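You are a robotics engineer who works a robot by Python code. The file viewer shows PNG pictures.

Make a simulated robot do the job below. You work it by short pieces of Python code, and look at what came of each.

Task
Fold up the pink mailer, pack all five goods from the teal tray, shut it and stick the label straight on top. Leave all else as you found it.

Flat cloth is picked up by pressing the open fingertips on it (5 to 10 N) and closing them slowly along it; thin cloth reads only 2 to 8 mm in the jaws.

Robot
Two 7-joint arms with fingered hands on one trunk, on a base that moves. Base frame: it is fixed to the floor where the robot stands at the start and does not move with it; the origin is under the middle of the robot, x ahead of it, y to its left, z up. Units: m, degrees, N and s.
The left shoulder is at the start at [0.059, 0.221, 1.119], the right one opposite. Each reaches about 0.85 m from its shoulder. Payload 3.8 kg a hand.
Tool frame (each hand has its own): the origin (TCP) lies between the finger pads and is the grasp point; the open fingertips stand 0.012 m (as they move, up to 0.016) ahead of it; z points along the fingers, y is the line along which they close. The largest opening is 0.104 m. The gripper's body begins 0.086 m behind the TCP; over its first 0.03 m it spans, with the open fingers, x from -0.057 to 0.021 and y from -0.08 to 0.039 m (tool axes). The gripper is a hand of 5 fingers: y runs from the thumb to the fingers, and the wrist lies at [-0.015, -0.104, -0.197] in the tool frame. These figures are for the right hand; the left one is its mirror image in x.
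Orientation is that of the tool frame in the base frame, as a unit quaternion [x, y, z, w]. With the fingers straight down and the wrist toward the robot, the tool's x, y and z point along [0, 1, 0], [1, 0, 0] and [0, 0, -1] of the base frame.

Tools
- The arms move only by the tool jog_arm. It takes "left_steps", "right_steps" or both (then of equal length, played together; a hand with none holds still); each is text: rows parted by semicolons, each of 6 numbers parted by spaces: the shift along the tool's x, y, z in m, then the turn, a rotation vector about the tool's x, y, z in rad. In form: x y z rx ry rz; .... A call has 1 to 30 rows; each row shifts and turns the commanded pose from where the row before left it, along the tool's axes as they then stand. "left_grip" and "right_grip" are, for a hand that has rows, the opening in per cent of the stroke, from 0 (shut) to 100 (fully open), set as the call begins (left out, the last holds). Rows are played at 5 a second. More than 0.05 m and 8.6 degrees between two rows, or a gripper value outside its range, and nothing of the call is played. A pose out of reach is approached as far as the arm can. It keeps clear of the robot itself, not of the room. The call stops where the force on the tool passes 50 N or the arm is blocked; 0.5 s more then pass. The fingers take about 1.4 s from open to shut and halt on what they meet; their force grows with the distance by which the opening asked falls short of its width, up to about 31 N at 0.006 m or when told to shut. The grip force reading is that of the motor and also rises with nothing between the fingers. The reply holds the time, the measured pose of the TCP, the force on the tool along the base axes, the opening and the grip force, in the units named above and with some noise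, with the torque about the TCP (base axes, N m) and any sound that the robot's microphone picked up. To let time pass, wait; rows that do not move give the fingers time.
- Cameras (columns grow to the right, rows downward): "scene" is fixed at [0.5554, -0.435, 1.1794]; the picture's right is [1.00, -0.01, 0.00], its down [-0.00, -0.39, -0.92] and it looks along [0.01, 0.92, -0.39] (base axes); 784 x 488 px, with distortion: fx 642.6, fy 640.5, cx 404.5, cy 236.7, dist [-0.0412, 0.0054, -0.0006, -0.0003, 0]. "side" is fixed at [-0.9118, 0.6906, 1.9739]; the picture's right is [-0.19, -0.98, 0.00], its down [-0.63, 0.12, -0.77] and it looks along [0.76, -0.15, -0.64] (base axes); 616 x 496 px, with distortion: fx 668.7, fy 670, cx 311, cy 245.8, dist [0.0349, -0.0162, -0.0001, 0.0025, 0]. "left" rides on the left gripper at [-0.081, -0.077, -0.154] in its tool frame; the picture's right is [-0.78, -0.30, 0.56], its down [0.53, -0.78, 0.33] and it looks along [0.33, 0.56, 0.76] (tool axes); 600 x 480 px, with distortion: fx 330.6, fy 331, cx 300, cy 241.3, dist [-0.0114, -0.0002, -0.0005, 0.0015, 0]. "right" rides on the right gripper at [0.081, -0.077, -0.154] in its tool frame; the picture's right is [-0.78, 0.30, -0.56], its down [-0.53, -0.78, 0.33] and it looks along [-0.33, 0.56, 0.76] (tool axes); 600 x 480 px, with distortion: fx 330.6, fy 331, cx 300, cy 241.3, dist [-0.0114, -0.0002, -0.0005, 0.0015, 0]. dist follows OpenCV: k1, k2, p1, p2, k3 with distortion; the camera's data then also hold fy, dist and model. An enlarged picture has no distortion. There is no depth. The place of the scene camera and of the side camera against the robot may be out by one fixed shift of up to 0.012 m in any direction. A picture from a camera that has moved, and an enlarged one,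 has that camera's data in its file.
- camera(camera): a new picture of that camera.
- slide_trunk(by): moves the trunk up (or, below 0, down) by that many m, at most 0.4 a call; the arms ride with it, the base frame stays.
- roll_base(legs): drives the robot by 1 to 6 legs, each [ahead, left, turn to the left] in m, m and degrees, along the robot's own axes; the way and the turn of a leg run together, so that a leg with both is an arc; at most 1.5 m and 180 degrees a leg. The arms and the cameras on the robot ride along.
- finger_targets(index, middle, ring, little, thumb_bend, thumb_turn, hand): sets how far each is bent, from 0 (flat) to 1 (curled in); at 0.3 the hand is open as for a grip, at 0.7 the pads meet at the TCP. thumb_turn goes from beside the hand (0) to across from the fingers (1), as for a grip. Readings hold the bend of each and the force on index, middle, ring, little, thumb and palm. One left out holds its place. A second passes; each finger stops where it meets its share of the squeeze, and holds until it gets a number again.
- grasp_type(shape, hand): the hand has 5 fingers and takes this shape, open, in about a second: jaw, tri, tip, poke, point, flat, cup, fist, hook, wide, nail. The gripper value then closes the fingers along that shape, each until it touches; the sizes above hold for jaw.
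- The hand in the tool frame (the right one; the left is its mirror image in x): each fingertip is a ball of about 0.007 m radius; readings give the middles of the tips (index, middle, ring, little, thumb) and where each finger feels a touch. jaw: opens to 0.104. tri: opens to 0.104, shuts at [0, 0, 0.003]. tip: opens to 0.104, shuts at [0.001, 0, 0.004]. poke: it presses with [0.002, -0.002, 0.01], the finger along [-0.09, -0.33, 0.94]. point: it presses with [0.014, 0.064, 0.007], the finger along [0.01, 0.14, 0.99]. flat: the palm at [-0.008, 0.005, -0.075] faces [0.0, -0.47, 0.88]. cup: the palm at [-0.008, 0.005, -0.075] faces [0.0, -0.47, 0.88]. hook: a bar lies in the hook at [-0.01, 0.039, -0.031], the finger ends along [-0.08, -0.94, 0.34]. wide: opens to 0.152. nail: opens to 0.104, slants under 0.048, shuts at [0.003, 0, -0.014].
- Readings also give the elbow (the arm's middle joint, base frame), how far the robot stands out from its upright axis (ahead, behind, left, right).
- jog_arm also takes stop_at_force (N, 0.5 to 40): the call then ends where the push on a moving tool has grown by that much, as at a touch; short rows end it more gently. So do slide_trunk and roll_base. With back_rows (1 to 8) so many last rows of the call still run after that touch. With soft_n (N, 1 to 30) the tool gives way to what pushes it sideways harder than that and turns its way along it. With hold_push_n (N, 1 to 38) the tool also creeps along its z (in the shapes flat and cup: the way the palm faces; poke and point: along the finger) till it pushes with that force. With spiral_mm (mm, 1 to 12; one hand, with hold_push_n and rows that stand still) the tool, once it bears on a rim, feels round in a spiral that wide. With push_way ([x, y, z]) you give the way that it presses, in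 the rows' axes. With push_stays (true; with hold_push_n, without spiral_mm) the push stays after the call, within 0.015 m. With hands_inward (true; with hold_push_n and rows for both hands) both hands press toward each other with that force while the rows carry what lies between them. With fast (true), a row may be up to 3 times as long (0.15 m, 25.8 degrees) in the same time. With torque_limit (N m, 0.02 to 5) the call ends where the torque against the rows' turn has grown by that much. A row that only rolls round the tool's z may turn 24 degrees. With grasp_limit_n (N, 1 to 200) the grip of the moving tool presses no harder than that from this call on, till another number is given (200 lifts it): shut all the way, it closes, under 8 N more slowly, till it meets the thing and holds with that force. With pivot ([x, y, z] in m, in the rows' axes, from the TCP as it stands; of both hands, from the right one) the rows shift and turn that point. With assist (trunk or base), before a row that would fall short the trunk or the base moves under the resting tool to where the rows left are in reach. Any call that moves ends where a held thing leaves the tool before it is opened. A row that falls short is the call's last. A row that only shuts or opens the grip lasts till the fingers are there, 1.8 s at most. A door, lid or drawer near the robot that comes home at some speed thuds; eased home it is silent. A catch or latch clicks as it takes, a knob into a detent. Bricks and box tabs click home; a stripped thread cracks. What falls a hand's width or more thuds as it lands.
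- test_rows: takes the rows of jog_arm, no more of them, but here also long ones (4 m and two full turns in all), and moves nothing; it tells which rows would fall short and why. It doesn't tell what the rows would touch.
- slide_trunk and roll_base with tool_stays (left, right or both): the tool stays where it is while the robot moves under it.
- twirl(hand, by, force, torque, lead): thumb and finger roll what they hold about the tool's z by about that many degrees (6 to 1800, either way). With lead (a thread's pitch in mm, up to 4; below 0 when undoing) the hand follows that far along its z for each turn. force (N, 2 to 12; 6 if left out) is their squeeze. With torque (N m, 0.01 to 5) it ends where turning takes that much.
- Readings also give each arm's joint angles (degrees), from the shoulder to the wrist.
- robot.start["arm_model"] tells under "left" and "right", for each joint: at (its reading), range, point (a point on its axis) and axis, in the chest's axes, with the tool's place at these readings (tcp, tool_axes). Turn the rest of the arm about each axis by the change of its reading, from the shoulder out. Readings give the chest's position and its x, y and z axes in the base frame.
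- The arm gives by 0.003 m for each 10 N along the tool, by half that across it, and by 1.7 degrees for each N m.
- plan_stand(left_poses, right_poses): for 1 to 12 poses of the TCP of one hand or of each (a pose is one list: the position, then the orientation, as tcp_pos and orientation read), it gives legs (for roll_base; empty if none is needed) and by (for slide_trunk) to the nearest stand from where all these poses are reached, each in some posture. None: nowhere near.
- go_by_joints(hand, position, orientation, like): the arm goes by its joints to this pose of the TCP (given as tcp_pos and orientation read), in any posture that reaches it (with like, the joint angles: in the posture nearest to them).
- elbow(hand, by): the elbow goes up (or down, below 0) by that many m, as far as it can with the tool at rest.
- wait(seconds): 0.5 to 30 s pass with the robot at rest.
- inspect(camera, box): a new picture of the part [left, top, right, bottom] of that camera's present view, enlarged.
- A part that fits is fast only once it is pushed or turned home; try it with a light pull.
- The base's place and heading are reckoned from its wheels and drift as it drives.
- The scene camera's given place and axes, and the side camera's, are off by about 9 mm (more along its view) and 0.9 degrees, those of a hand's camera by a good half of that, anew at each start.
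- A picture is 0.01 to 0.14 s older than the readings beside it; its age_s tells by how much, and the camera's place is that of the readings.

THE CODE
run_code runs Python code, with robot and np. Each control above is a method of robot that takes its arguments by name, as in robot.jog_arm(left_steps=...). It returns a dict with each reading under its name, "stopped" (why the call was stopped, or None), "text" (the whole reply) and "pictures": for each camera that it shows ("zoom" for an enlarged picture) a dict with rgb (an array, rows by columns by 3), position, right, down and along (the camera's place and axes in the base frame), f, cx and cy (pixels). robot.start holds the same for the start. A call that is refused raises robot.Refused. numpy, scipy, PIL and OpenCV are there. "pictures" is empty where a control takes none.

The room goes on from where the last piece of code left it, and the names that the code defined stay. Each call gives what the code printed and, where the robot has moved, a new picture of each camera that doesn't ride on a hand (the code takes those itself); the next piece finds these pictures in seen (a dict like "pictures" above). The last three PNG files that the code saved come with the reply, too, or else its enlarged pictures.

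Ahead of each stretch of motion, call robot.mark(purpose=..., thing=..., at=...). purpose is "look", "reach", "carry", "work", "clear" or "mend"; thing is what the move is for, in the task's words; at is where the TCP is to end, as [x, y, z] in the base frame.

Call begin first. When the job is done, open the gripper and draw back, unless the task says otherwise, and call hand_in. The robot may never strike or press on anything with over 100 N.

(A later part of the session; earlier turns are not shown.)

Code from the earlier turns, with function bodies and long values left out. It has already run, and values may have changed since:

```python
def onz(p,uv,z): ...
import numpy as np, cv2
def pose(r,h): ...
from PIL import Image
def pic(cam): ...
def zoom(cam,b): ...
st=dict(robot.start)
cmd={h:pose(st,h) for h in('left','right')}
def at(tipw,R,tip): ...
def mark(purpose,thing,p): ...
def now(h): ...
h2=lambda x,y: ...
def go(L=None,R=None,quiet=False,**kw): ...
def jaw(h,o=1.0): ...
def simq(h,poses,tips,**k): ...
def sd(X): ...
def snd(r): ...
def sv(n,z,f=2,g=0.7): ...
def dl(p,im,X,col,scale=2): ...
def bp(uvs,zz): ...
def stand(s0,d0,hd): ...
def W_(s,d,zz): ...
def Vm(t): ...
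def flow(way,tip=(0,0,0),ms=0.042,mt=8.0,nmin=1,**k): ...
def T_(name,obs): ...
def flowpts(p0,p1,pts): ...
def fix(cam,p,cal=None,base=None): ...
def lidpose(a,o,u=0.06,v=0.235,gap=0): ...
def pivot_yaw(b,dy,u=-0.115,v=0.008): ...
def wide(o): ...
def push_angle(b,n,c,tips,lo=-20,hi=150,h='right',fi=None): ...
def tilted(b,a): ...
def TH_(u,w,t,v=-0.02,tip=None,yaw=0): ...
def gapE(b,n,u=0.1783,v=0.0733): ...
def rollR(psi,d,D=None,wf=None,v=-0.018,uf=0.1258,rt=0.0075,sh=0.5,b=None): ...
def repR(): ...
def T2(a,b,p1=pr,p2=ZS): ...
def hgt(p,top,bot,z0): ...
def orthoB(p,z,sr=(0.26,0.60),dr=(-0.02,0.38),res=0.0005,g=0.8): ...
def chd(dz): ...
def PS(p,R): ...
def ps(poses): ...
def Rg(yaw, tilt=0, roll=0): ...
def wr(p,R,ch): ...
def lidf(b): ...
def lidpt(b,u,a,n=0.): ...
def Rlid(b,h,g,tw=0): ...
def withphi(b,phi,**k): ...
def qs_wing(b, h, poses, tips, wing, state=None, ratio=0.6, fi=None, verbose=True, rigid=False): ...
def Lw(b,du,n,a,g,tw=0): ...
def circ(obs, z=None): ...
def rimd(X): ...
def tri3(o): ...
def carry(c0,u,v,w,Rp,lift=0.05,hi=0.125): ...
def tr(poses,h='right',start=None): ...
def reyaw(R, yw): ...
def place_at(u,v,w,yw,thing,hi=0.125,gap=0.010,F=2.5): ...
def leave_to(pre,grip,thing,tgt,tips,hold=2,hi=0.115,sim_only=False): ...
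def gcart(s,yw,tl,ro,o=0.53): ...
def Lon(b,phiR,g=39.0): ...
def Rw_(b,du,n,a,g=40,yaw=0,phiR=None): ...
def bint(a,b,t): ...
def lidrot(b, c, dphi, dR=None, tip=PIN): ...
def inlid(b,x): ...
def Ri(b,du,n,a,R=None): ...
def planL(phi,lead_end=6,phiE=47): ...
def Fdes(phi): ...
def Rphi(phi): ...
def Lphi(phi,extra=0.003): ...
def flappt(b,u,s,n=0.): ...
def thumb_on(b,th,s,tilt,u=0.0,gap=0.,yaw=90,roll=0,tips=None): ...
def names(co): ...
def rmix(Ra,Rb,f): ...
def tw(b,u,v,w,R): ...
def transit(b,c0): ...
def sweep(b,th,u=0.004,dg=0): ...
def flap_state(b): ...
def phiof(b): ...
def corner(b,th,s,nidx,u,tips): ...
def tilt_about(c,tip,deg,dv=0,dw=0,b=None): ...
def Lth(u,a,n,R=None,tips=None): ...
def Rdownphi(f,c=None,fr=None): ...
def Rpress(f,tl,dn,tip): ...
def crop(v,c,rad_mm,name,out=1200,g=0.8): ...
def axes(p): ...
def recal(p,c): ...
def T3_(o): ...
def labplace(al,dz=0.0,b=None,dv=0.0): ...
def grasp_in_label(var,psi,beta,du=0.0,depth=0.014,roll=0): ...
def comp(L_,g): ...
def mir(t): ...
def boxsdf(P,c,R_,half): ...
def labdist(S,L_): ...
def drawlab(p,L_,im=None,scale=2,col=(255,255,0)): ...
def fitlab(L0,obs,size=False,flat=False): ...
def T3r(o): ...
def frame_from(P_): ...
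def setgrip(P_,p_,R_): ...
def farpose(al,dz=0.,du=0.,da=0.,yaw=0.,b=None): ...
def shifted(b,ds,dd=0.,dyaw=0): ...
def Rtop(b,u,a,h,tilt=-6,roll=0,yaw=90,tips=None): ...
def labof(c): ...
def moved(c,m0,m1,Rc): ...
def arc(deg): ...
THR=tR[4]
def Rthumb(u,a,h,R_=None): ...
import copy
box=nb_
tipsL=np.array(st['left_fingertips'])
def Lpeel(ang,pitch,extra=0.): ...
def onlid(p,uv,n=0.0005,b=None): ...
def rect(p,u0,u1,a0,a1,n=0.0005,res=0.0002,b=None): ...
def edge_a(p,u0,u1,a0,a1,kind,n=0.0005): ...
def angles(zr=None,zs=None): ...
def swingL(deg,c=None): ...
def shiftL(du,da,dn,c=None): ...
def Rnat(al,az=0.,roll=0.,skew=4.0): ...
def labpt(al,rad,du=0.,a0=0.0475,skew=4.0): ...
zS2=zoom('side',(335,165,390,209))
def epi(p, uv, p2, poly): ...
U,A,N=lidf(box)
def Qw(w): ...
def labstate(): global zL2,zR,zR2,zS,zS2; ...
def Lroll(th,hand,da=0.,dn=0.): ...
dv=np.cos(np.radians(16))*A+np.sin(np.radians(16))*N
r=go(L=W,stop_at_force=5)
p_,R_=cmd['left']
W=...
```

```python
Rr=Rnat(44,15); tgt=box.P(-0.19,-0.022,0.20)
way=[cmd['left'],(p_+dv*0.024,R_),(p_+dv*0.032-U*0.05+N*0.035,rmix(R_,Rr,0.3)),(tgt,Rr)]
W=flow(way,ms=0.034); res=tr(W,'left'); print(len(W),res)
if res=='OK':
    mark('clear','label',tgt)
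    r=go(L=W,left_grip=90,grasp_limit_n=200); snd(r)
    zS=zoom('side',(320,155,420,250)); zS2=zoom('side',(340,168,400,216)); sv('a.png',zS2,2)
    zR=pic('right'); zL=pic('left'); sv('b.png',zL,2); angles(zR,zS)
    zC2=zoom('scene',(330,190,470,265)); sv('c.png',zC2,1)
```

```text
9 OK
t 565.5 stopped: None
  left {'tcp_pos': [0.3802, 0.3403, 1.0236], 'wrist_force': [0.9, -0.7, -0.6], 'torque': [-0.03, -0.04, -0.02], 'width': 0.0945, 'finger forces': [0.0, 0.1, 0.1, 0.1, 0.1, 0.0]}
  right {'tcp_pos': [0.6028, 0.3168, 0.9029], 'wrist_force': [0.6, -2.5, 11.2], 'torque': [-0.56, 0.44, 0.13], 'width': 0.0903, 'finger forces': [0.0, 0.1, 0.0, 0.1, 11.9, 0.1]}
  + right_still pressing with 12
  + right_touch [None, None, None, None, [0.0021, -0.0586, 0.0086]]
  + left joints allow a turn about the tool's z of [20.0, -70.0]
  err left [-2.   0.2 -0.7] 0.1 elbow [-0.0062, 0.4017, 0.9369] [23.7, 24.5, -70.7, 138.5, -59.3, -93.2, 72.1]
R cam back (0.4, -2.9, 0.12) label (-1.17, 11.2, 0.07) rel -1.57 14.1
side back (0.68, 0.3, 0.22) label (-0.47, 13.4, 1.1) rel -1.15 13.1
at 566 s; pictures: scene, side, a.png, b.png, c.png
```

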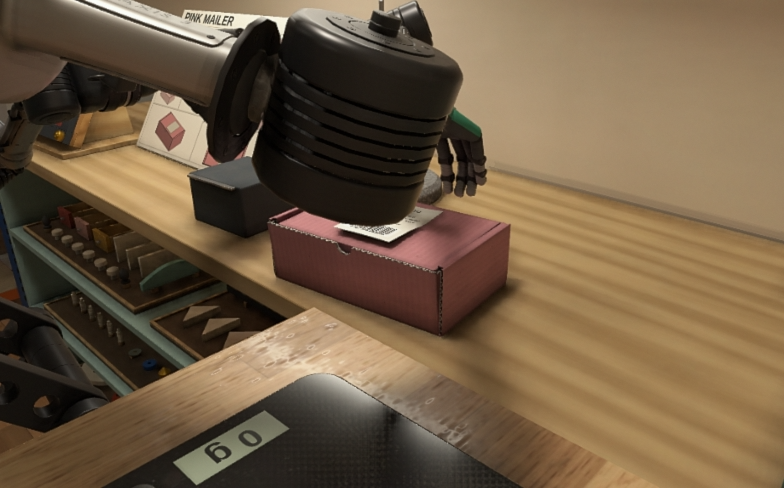

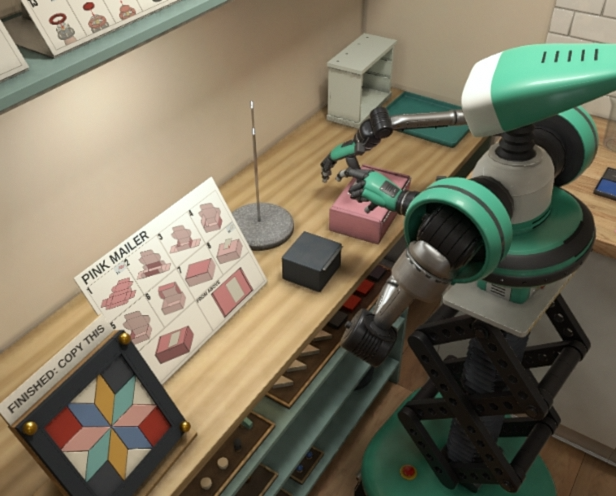

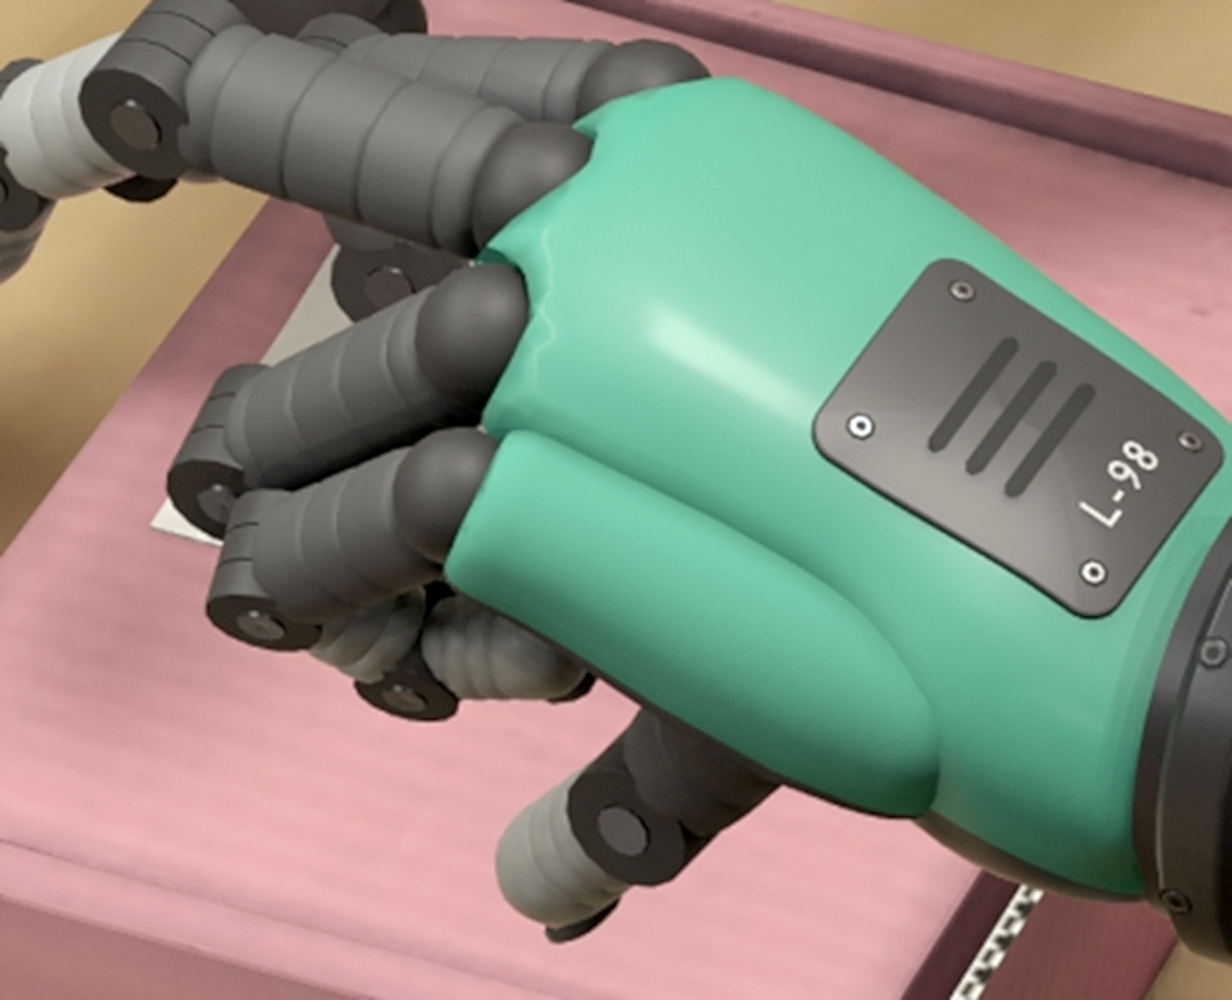

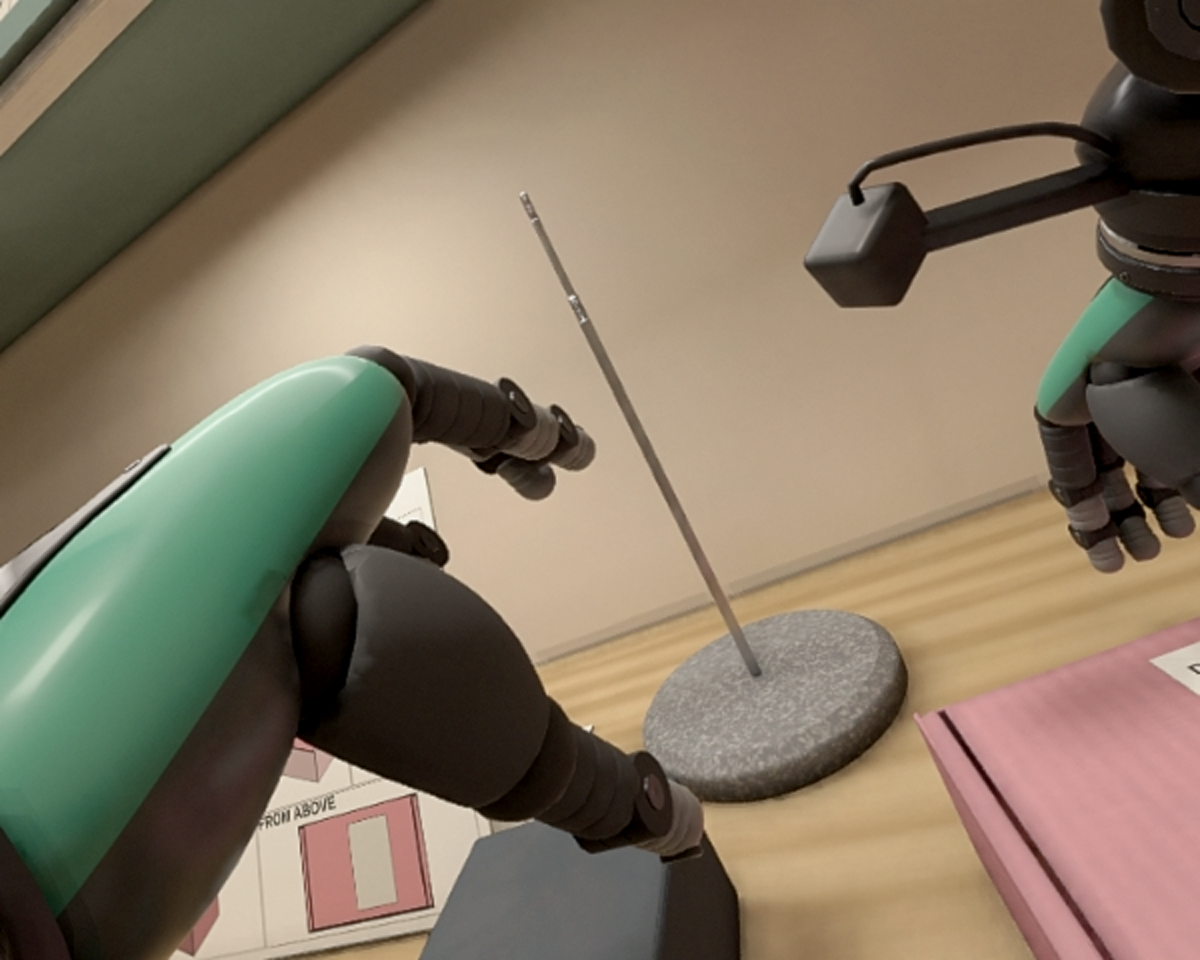

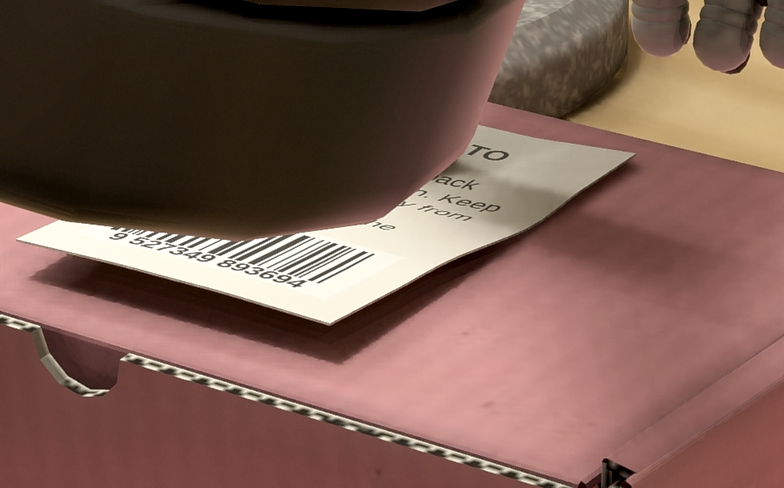

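```python
pm,Rm_=pose(st,'right'); c0=inlid(box,cmd['right'][0]+cmd['right'][1]@THR); print(c0*1000, inlid(box,pm+Rm_@THR)*1000)
print('near corners', (onlid(zC2,[(18,241),(330,324)],0.008)*1000).round(1), (onlid(zC2,[(635,153)],0.002)*1000).round(1))
Rw=box.Rh(88,8,0)
def wp(u,a,R_=None,n=0.003): return at(lidpt(box,u,a,n),Rw if R_ is None else R_,THR)
tJ=jaw('right',0.88)
for u,a in ((0.011,0.121),(-0.027,0.121),(0.030,0.121),(0.030,0.021),(-0.027,0.021)):
    P=wp(u,a,n=0.005); print(u,a,tr([P]) , [round(inlid(box,P[0]+P[1]@t)[2]*1000,1) for t in tJ])
    simq('right',[P],tJ,box=box,other=now('left'),thr=0.03)
```

```text
[ 1.9956 35.985   0.0912] [ 2.1655 37.0866  5.4571]
near corners [[-37.2 122.5   8. ]
 [ 39.1 120.6   8. ]] [[39.9 11.9  2. ]]
0.011 0.121 OK [np.float64(11.7), np.float64(10.9), np.float64(15.0), np.float64(32.9), np.float64(3.9)]
   0  thumb/lid:-5 middle/lid:2 index/lid:3 ring/lid:6 thumb/flap:11 middle/B:12 index/B:12 ring/B:15 thumb/F:19 little/lid:24 ('q', [56.0, 67.0, -69.0, 128.0, -148.0, 59.0, -122.0], 'elb', [0.23, -0.38, 0.29])
-0.027 0.121 OK [np.float64(11.7), np.float64(10.9), np.float64(15.0), np.float64(32.9), np.float64(3.9)]
   0  thumb/lid:-5 middle/lid:2 index/lid:3 ring/lid:6 thumb/flap:11 middle/B:12 index/B:12 ring/B:15 thumb/F:19 little/lid:24 ('q', [57.0, 61.0, -71.0, 129.0, -151.0, 65.0, -118.0], 'elb', [0.22, -0.36, 0.28])
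0.03 0.121 OK [np.float64(11.7), np.float64(10.9), np.float64(15.0), np.float64(32.9), np.float64(3.9)]
   0  thumb/lid:-5 middle/lid:2 index/lid:3 ring/lid:6 thumb/flap:11 middle/B:12 index/B:12 ring/B:15 thumb/F:19 little/lid:24 ('q', [56.0, 69.0, -68.0, 127.0, -146.0, 56.0, -124.0], 'elb', [0.24, -0.39, 0.3])
0.03 0.021 OK [np.float64(11.7), np.float64(10.9), np.float64(15.0), np.float64(32.9), np.float64(3.9)]
   0  thumb/lid:-5 thumb/B:14 ('q', [63.0, 52.0, -68.0, 106.0, -140.0, 56.0, -134.0], 'elb', [0.21, -0.31, 0.27])
-0.027 0.021 OK [np.float64(11.7), np.float64(10.9), np.float64(15.0), np.float64(32.9), np.float64(3.9)]
   0  thumb/lid:-5 thumb/B:14 ('q', [64.0, 46.0, -70.0, 108.0, -146.0, 62.0, -127.0], 'elb', [0.19, -0.29, 0.26])
at 566 s; pictures: scene, side
```

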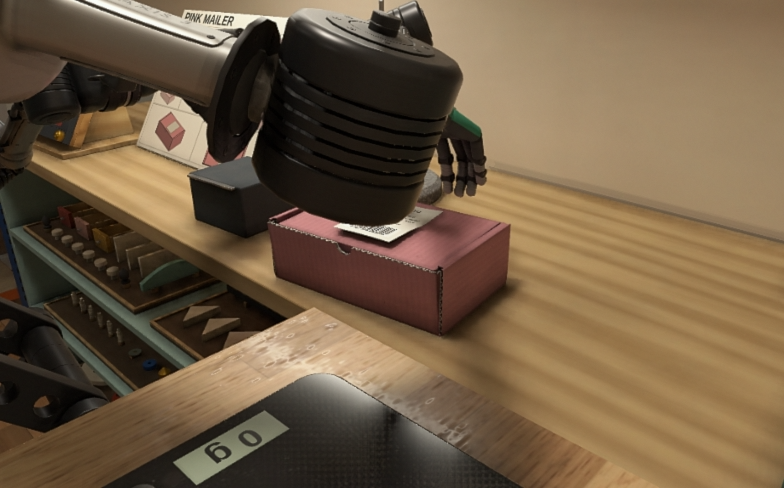

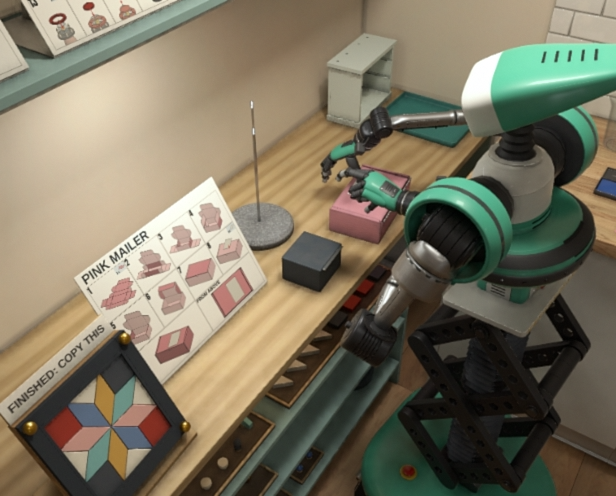

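```python
import cv2
Rw=box.Rh(88,10,0)
ref=robot.camera(camera='scene')['pictures']['scene']['rgb']
def boxshift():
    im=robot.camera(camera='scene')['pictures']['scene']['rgb']
    g=lambda x:(x[...,0].astype(np.float32)-x[...,1])/(x.astype(np.float32).sum(-1)+1)
    t=g(ref)[255:340,400:515]; s=g(im)[225:380,350:545]
    m=cv2.matchTemplate(s,t,cv2.TM_CCOEFF_NORMED); _,v,_,l=cv2.minMaxLoc(m); return (l[0]-50,l[1]-30,round(v,2))
def wipe(W,Nw=7):
    w=[round(float(x),3) for x in W[len(W)//2][1].T@(-N)]
    return go(R=W,hold_push_n=Nw,push_way=w)
R0=cmd['right'][1]
W=[]
for s in (0.08,0.25,0.5,0.75,1.0):
    W.append(wp(0.002+0.006*s,0.036+0.036*s,rmix(R0,Rw,0.6*s),n=0.0001+0.0022*min(1,s*3)))
mark('work','label',wp(0.010,0.120)[0])
r=wipe(W); snd(r); sh=boxshift(); print('box shift px',sh)
pm,Rm_=pose(st,'right'); print(inlid(box,pm+Rm_@np.array(st['right_fingertips'][4]))*1000)
if abs(sh[0])<=2 and abs(sh[1])<=2 and not r['stopped']:
    c0=inlid(box,cmd['right'][0]+cmd['right'][1]@THR); R0=cmd['right'][1]
    W=[wp(c0[0]+(0.010-c0[0])*s,c0[1]+(0.121-c0[1])*s,rmix(R0,Rw,min(1,s*1.5)),n=c0[2]) for s in (0.15,0.35,0.55,0.75,0.9,1.0,1.0)]
    r=wipe(W); snd(r); print('box shift px',boxshift())
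    pm,Rm_=pose(st,'right'); print(inlid(box,pm+Rm_@np.array(st['right_fingertips'][4]))*1000)
zR=pic('right'); sv('a.png',zR,2); angles(zR,None)
zC2=zoom('scene',(330,190,470,265)); sv('c.png',zC2,1)
```

```text
t 567.0 stopped: None
  left {'tcp_pos': [0.3825, 0.3412, 1.0229], 'wrist_force': [-0.3, 0.5, 0.2], 'torque': [0.0, 0.01, 0.02], 'width': 0.0945, 'finger forces': [0.1, 0.0, 0.0, 0.0, 0.1, 0.0]}
  right {'tcp_pos': [0.5865, 0.284, 0.9092], 'wrist_force': [1.5, 2.1, 7.4], 'torque': [-0.31, 0.28, -0.07], 'width': 0.0899, 'finger forces': [0.0, 0.0, 0.1, 0.1, 7.2, 0.0]}
  + right_touch [None, None, None, None, [0.0037, -0.0613, 0.0091]]
  + right joints allow a turn about the tool's z of [320.0, -30.0]
  err right [-1.1 -0.3  3.8] 0.4 elbow [0.5333, -0.1497, 1.1003] [61.3, 56.8, -68.6, 116.4, -140.4, 61.6, -129.4]
box shift px (0, 0, 0.98)
[ 4.6264 73.1883  7.5029]
t 568.9 stopped: None
  left {'tcp_pos': [0.3827, 0.3414, 1.0231], 'wrist_force': [-0.2, 0.1, 0.0], 'torque': [0.02, -0.01, 0.03], 'width': 0.0945, 'finger forces': [0.0, 0.0, 0.0, 0.1, 0.0, 0.0]}
  right {'tcp_pos': [0.5617, 0.2416, 0.9119], 'wrist_force': [1.3, 1.6, 6.7], 'torque': [-0.26, 0.29, 0.02], 'width': 0.0908, 'finger forces': [0.0, 0.0, 0.1, 0.0, 6.3, 0.0]}
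  + right_touch [None, None, None, None, [0.0022, -0.0621, 0.0081]]
  + right joints allow a turn about the tool's z of [320.0, -30.0]
  err right [ 1.1 -0.8  3.1] 0.5 elbow [0.5172, -0.204, 1.1147] [55.4, 67.5, -68.1, 129.3, -149.5, 58.1, -120.8]
box shift px (0, 0, 0.95)
[ 12.3571 122.5662   7.9585]
R cam back (0.96, 1.8, 0.22) label (-0.83, 13.9, 0.1) rel -1.79 12.1
at 569 s; pictures: scene, side, a.png, c.png
```

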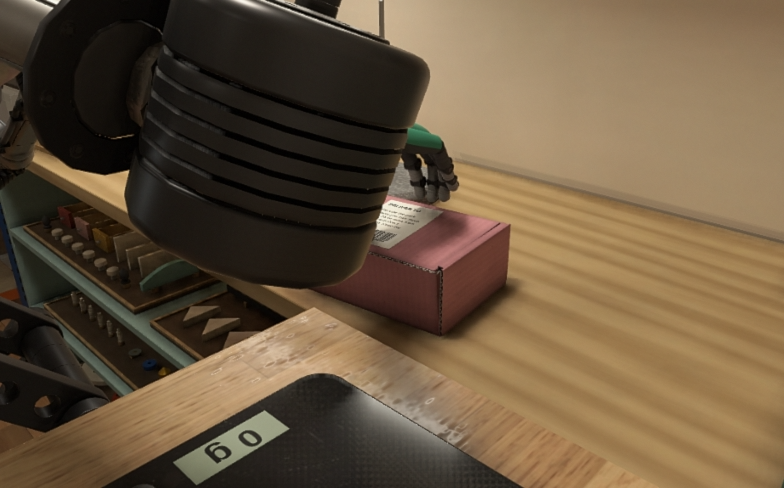

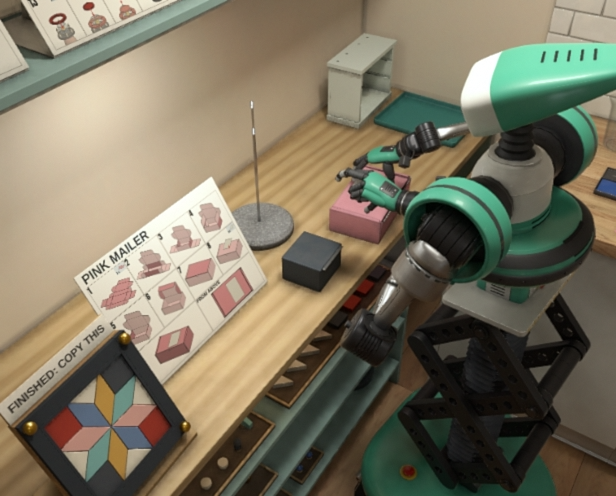

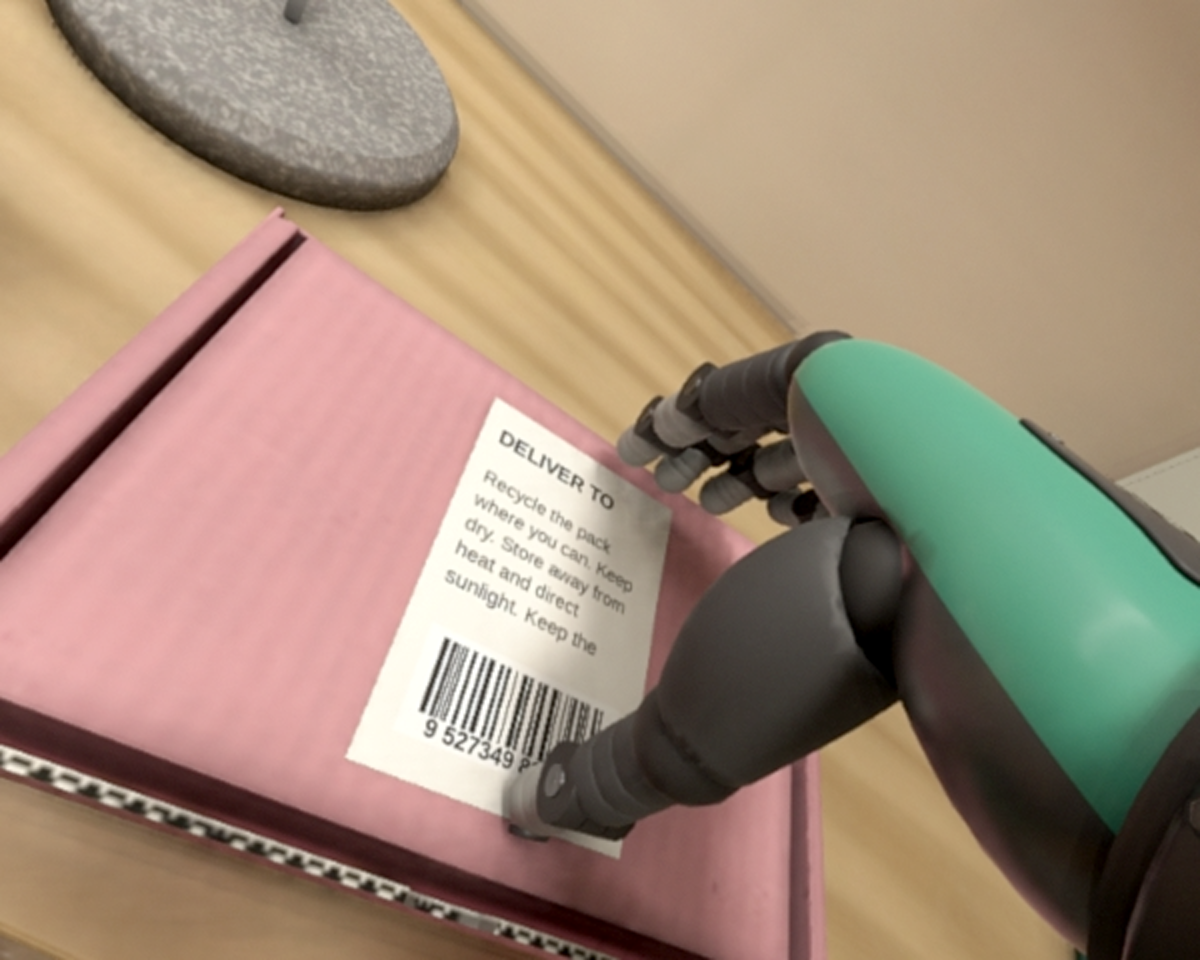

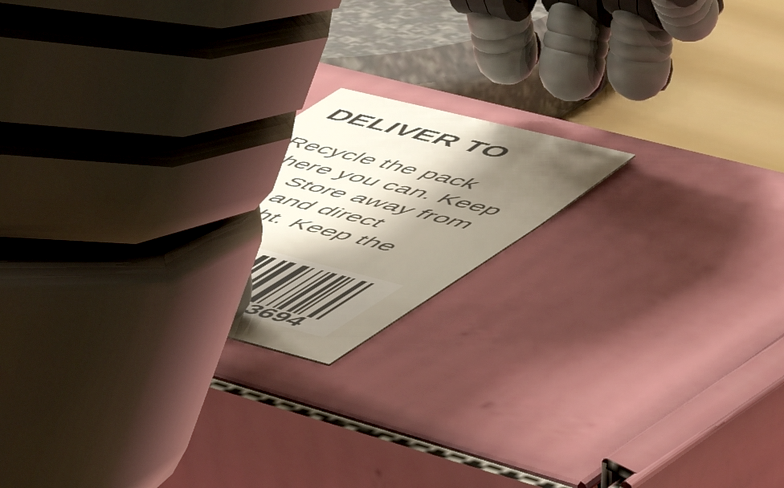

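```python
def poly(pts,step=0.012,rad=0.008):
    P=np.array(pts,float); Q=[P[0]]
    for i in range(1,len(P)-1):
        a=P[i]+(P[i-1]-P[i])/np.linalg.norm(P[i-1]-P[i])*rad; b=P[i]+(P[i+1]-P[i])/np.linalg.norm(P[i+1]-P[i])*rad
        Q+=[(1-t)**2*a+2*t*(1-t)*P[i]+t*t*b for t in np.linspace(0,1,7)]
    Q=np.array(Q+[P[-1]]); s=np.r_[0,np.cumsum(np.linalg.norm(np.diff(Q,axis=0),axis=1))]
    n=int(np.ceil(s[-1]/step))+1; v=np.ones(n); v[0]=v[-1]=0.5; ss=np.cumsum(v)/v.sum()*s[-1]
    return np.c_[np.interp(ss,s,Q[:,0]),np.interp(ss,s,Q[:,1])]
c0=inlid(box,cmd['right'][0]+cmd['right'][1]@THR); print(c0*1000)
pts=poly([c0[:2],(0.033,0.121),(0.031,0.020)],step=0.011)
W=[wp(u,a,n=c0[2]) for u,a in pts]; W.append(W[-1]); print(len(W),tr(W))
mark('work','label',W[-1][0])
r=wipe(W,8); snd(r); print('box shift px',boxshift())
pm,Rm_=pose(st,'right'); print(inlid(box,pm+Rm_@np.array(st['right_fingertips'][4]))*1000)
zR=pic('right'); sv('a.png',zR,2)
zC2=zoom('scene',(330,190,470,265)); sv('c.png',zC2,1)
```

```text
[ 11.3263 121.0588   5.1464]
13 OK
t 571.8 stopped: None
  left {'tcp_pos': [0.3823, 0.3408, 1.0233], 'wrist_force': [-0.5, -0.1, 0.3], 'torque': [0.01, -0.01, -0.01], 'width': 0.0945, 'finger forces': [0.0, 0.1, 0.1, 0.0, 0.0, 0.0]}
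  right {'tcp_pos': [0.6351, 0.3115, 0.9122], 'wrist_force': [-2.3, -2.6, 7.5], 'torque': [-0.3, 0.3, -0.02], 'width': 0.0918, 'finger forces': [0.0, 0.0, 0.0, 0.0, 8.3, 0.0]}
  + right_touch [None, None, None, None, [0.0041, -0.0615, 0.0094]]
  + right joints allow a turn about the tool's z of [330.0, -20.0]
  err right [-1.3 -0.5 -3.5] 0.8 elbow [0.5362, -0.131, 1.0988] [62.1, 53.1, -67.8, 106.6, -141.7, 55.2, -132.9]
box shift px (30, -30, 0.66)
[28.8085 22.6003  2.1256]
at 572 s; pictures: scene, side, a.png, c.png
```

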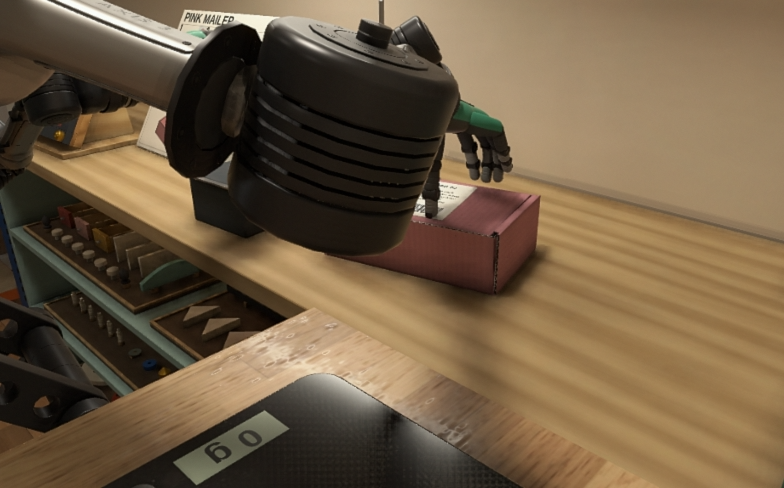

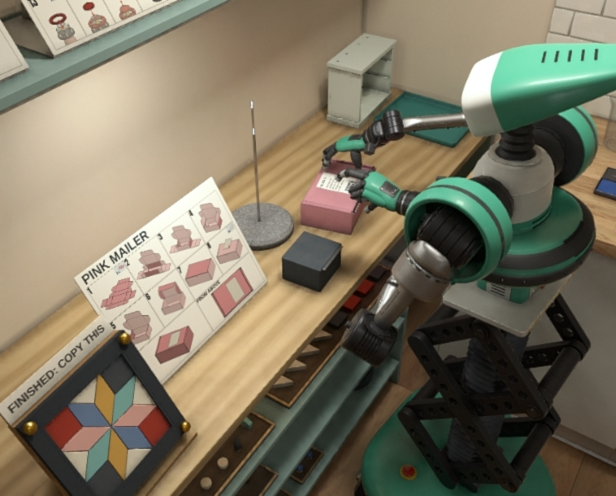

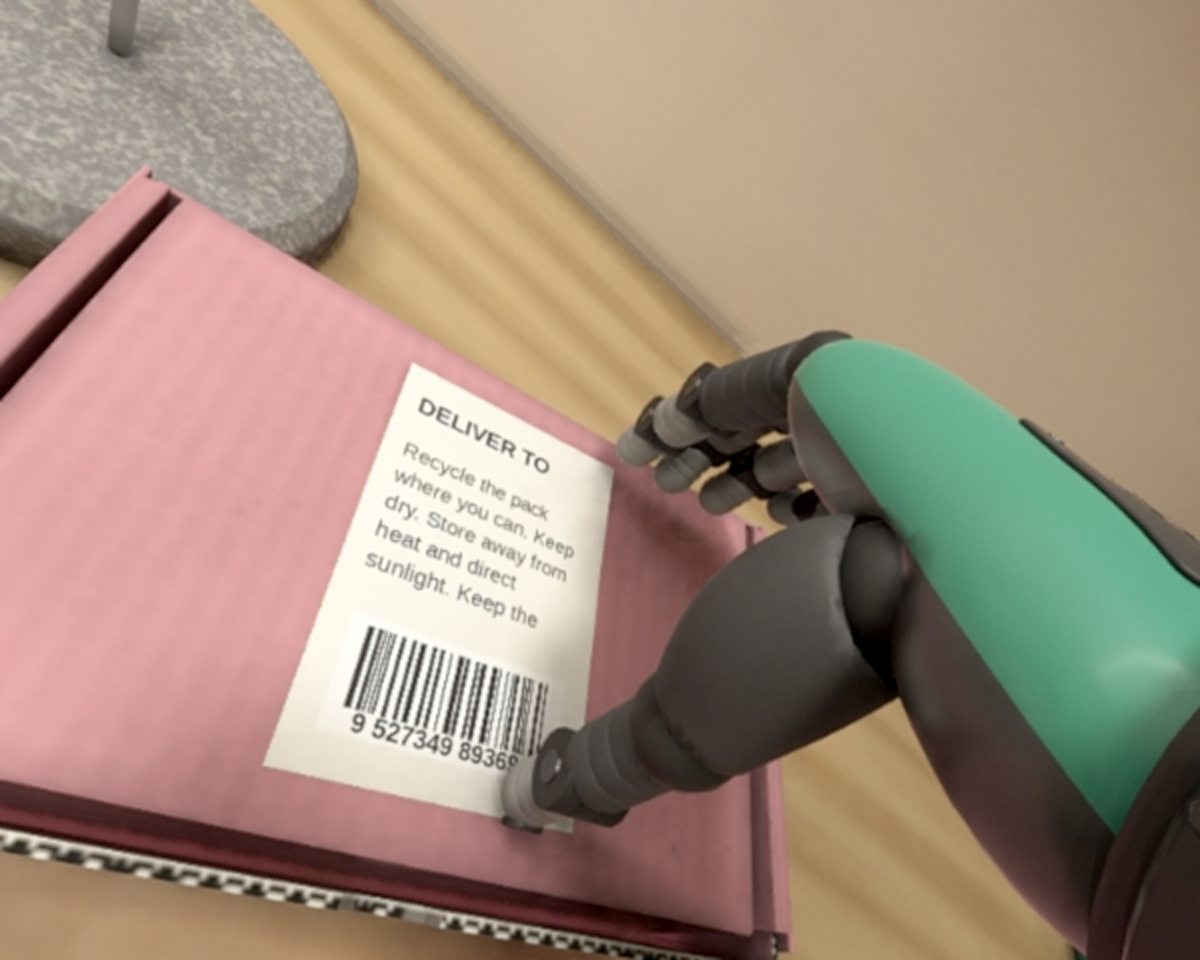

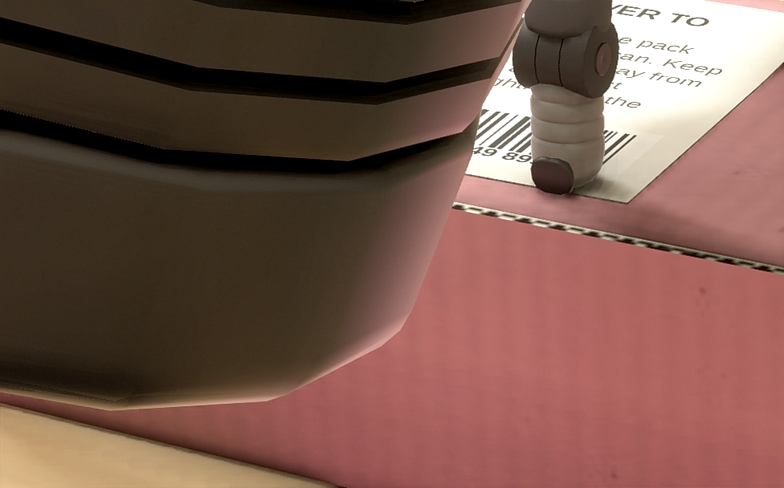

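```python
zS=zoom('side',(270,150,390,250)); sv('a.png',zS,2)
zC=zoom('scene',(340,160,560,300)); sv('b.png',zC,2)
zR2=zoom('right',(100,160,400,480)); sv('c.png',zR2,2)
```

```text
at 572 s; pictures: a.png, b.png, c.png
```

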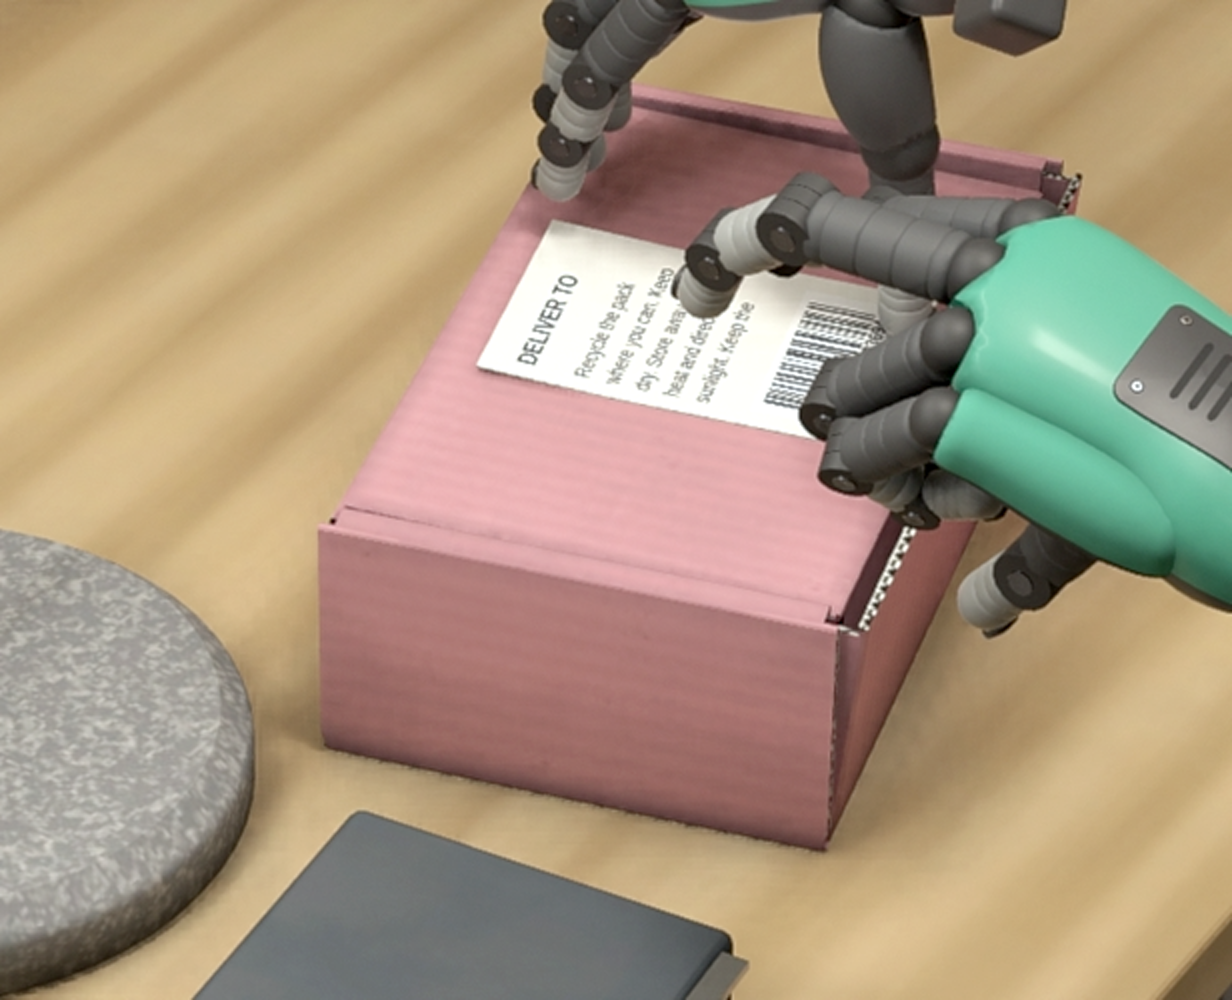

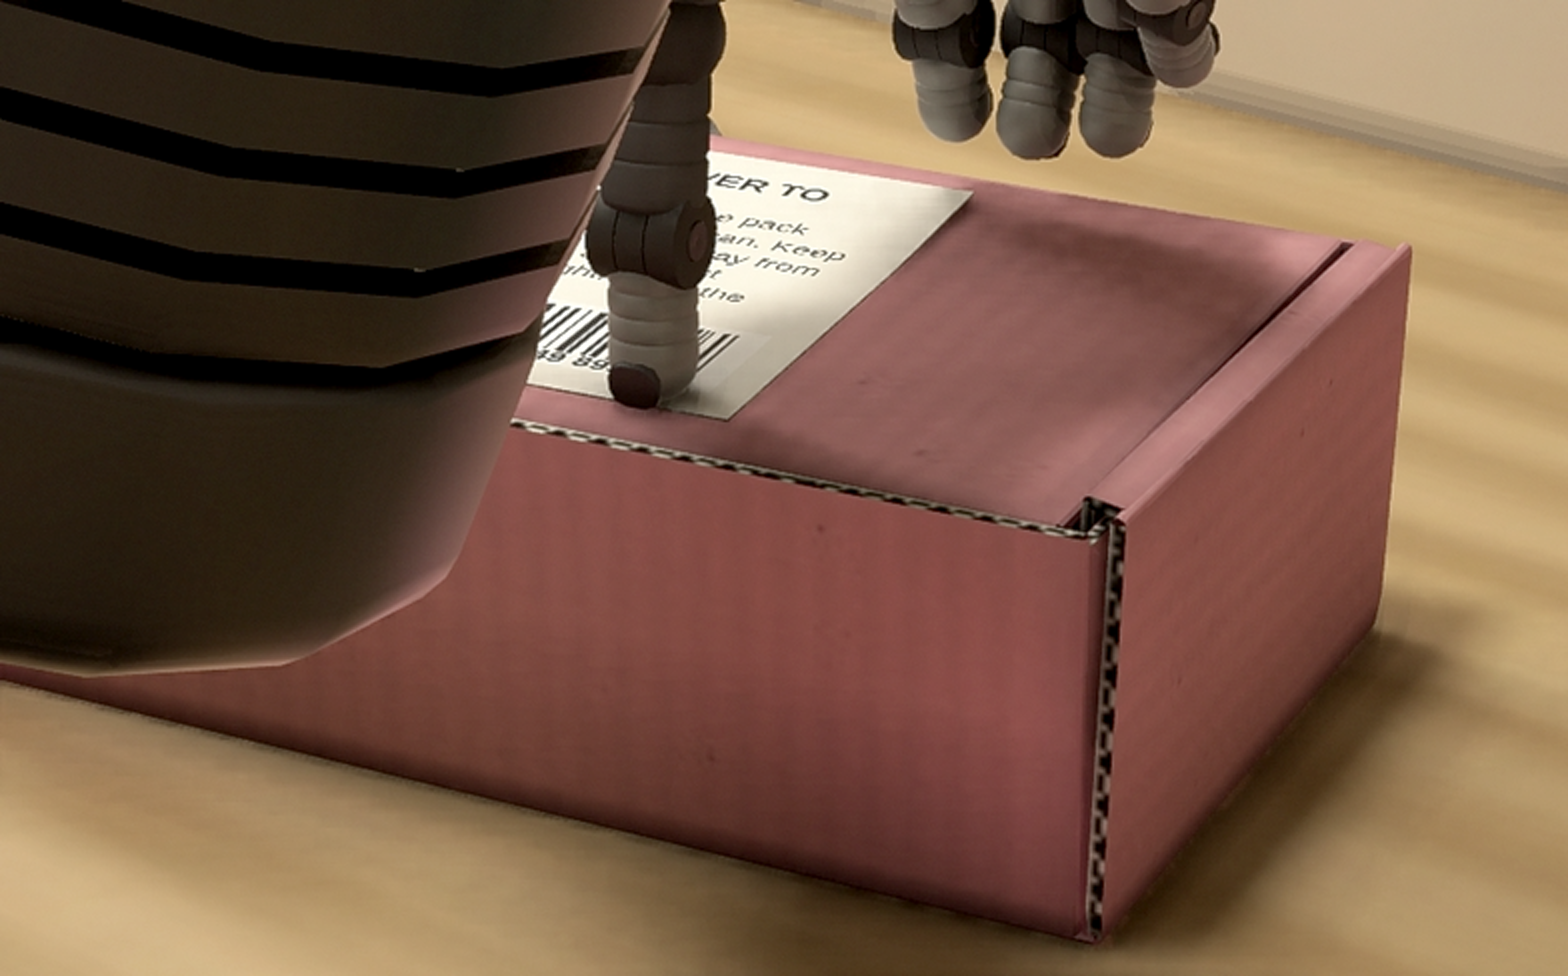

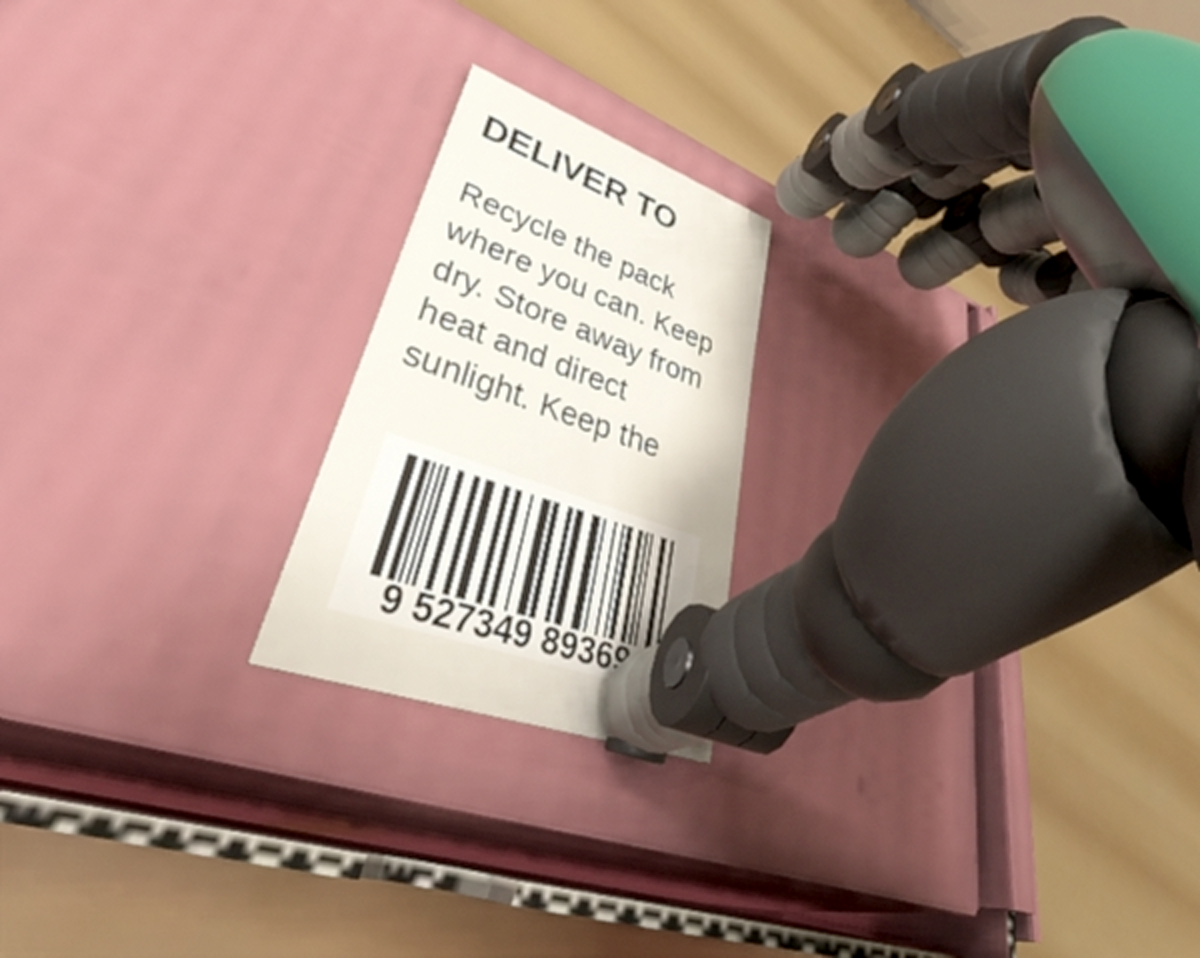

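```python
zSo=zoom('side',(320,155,420,250)); zCo=zoom('scene',(260,170,530,345))
zt_=0.8243+0.071; zb_=0.8215
A_=np.vstack([onz(zSo,np.array([h2(188,558),h2(728,708),h2(1035,217)]),zt_),onz(zSo,np.array([h2(186,790),h2(707,942)]),zb_),onz(zCo,np.array([h2(1047,557),h2(1425,300)]),zt_),onz(zCo,np.array([h2(1038,928)]),zb_)])
B_=np.vstack([onz(zS,np.array([h2(318,525),h2(838,626),h2(1062,161)]),zt_),onz(zS,np.array([h2(323,745),h2(826,851)]),zb_),onz(zC,np.array([h2(1124,520),h2(1410,245)]),zt_),onz(zC,np.array([h2(1097,943)]),zb_)])
Aa=A_[:,:2];Bb=B_[:,:2]
ca,cb=Aa.mean(0),Bb.mean(0); H=(Aa-ca).T@(Bb-cb); th=np.arctan2(H[0,1]-H[1,0],H[0,0]+H[1,1]); R2=np.array([[np.cos(th),-np.sin(th)],[np.sin(th),np.cos(th)]])
print((((Aa-ca)@R2.T+cb-Bb)*1000).round(1))
box_old2=copy.deepcopy(box); nb_=copy.deepcopy(box); c=np.array(box.c,float); c[:2]=R2@(c[:2]-ca)+cb; nb_.c=c; nb_.yaw=box.yaw+np.degrees(th); box=nb_
U,A,N=lidf(box); print(np.degrees(th),box.c,box.yaw,sd(box.c))
print('label R cam',(onlid(zR2,[h2(473,64),h2(771,220),h2(710,762),h2(249,663)])*1000).round(1))
print('label side',(onlid(zS,[h2(476,366),h2(552,220),h2(810,437)])*1000).round(1))
print('label scene',(onlid(zC,[h2(972,191),h2(728,418)])*1000).round(1))
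pm,Rm_=pose(st,'right'); print('thumb',inlid(box,pm+Rm_@np.array(st['right_fingertips'][4]))*1000)
im,us,as_=rect(zR,-0.125,0.125,-0.012,0.16,res=0.00025); I=Image.fromarray(im.clip(0,255).astype(np.uint8)); I.save('a.png')
zC3=zoom('scene',(425,178,485,228)); sv('b.png',zC3,1)
zS3=zoom('side',(312,168,352,198)); sv('c.png',zS3,2)
```

```text
[[ 0.1  0.2]
 [-0.9  0.3]
 [ 1.8  1. ]
 [ 0.5 -0.2]
 [ 0.9 -0.3]
 [-1.2 -0.2]
 [-1.4 -1. ]
 [ 0.1  0.3]]
6.683191502496567 [0.6035 0.3268 0.8243] -28.99284035186621 [[-0.1465  0.2156]]
label R cam [[-37.4  12.5   0.5]
 [ 38.5  11.    0.5]
 [ 40.9 125.4   0.5]
 [-35.4 126.6   0.5]]
label side [[-35.   15.6   0.5]
 [ 41.6  14.    0.5]
 [-31.3 111.7   0.5]]
label scene [[ 38.4   9.1   0.5]
 [ 39.8 121.3   0.5]]
thumb [ 25.3801 122.0533   7.8129]
at 572 s; pictures: a.png, b.png, c.png
```

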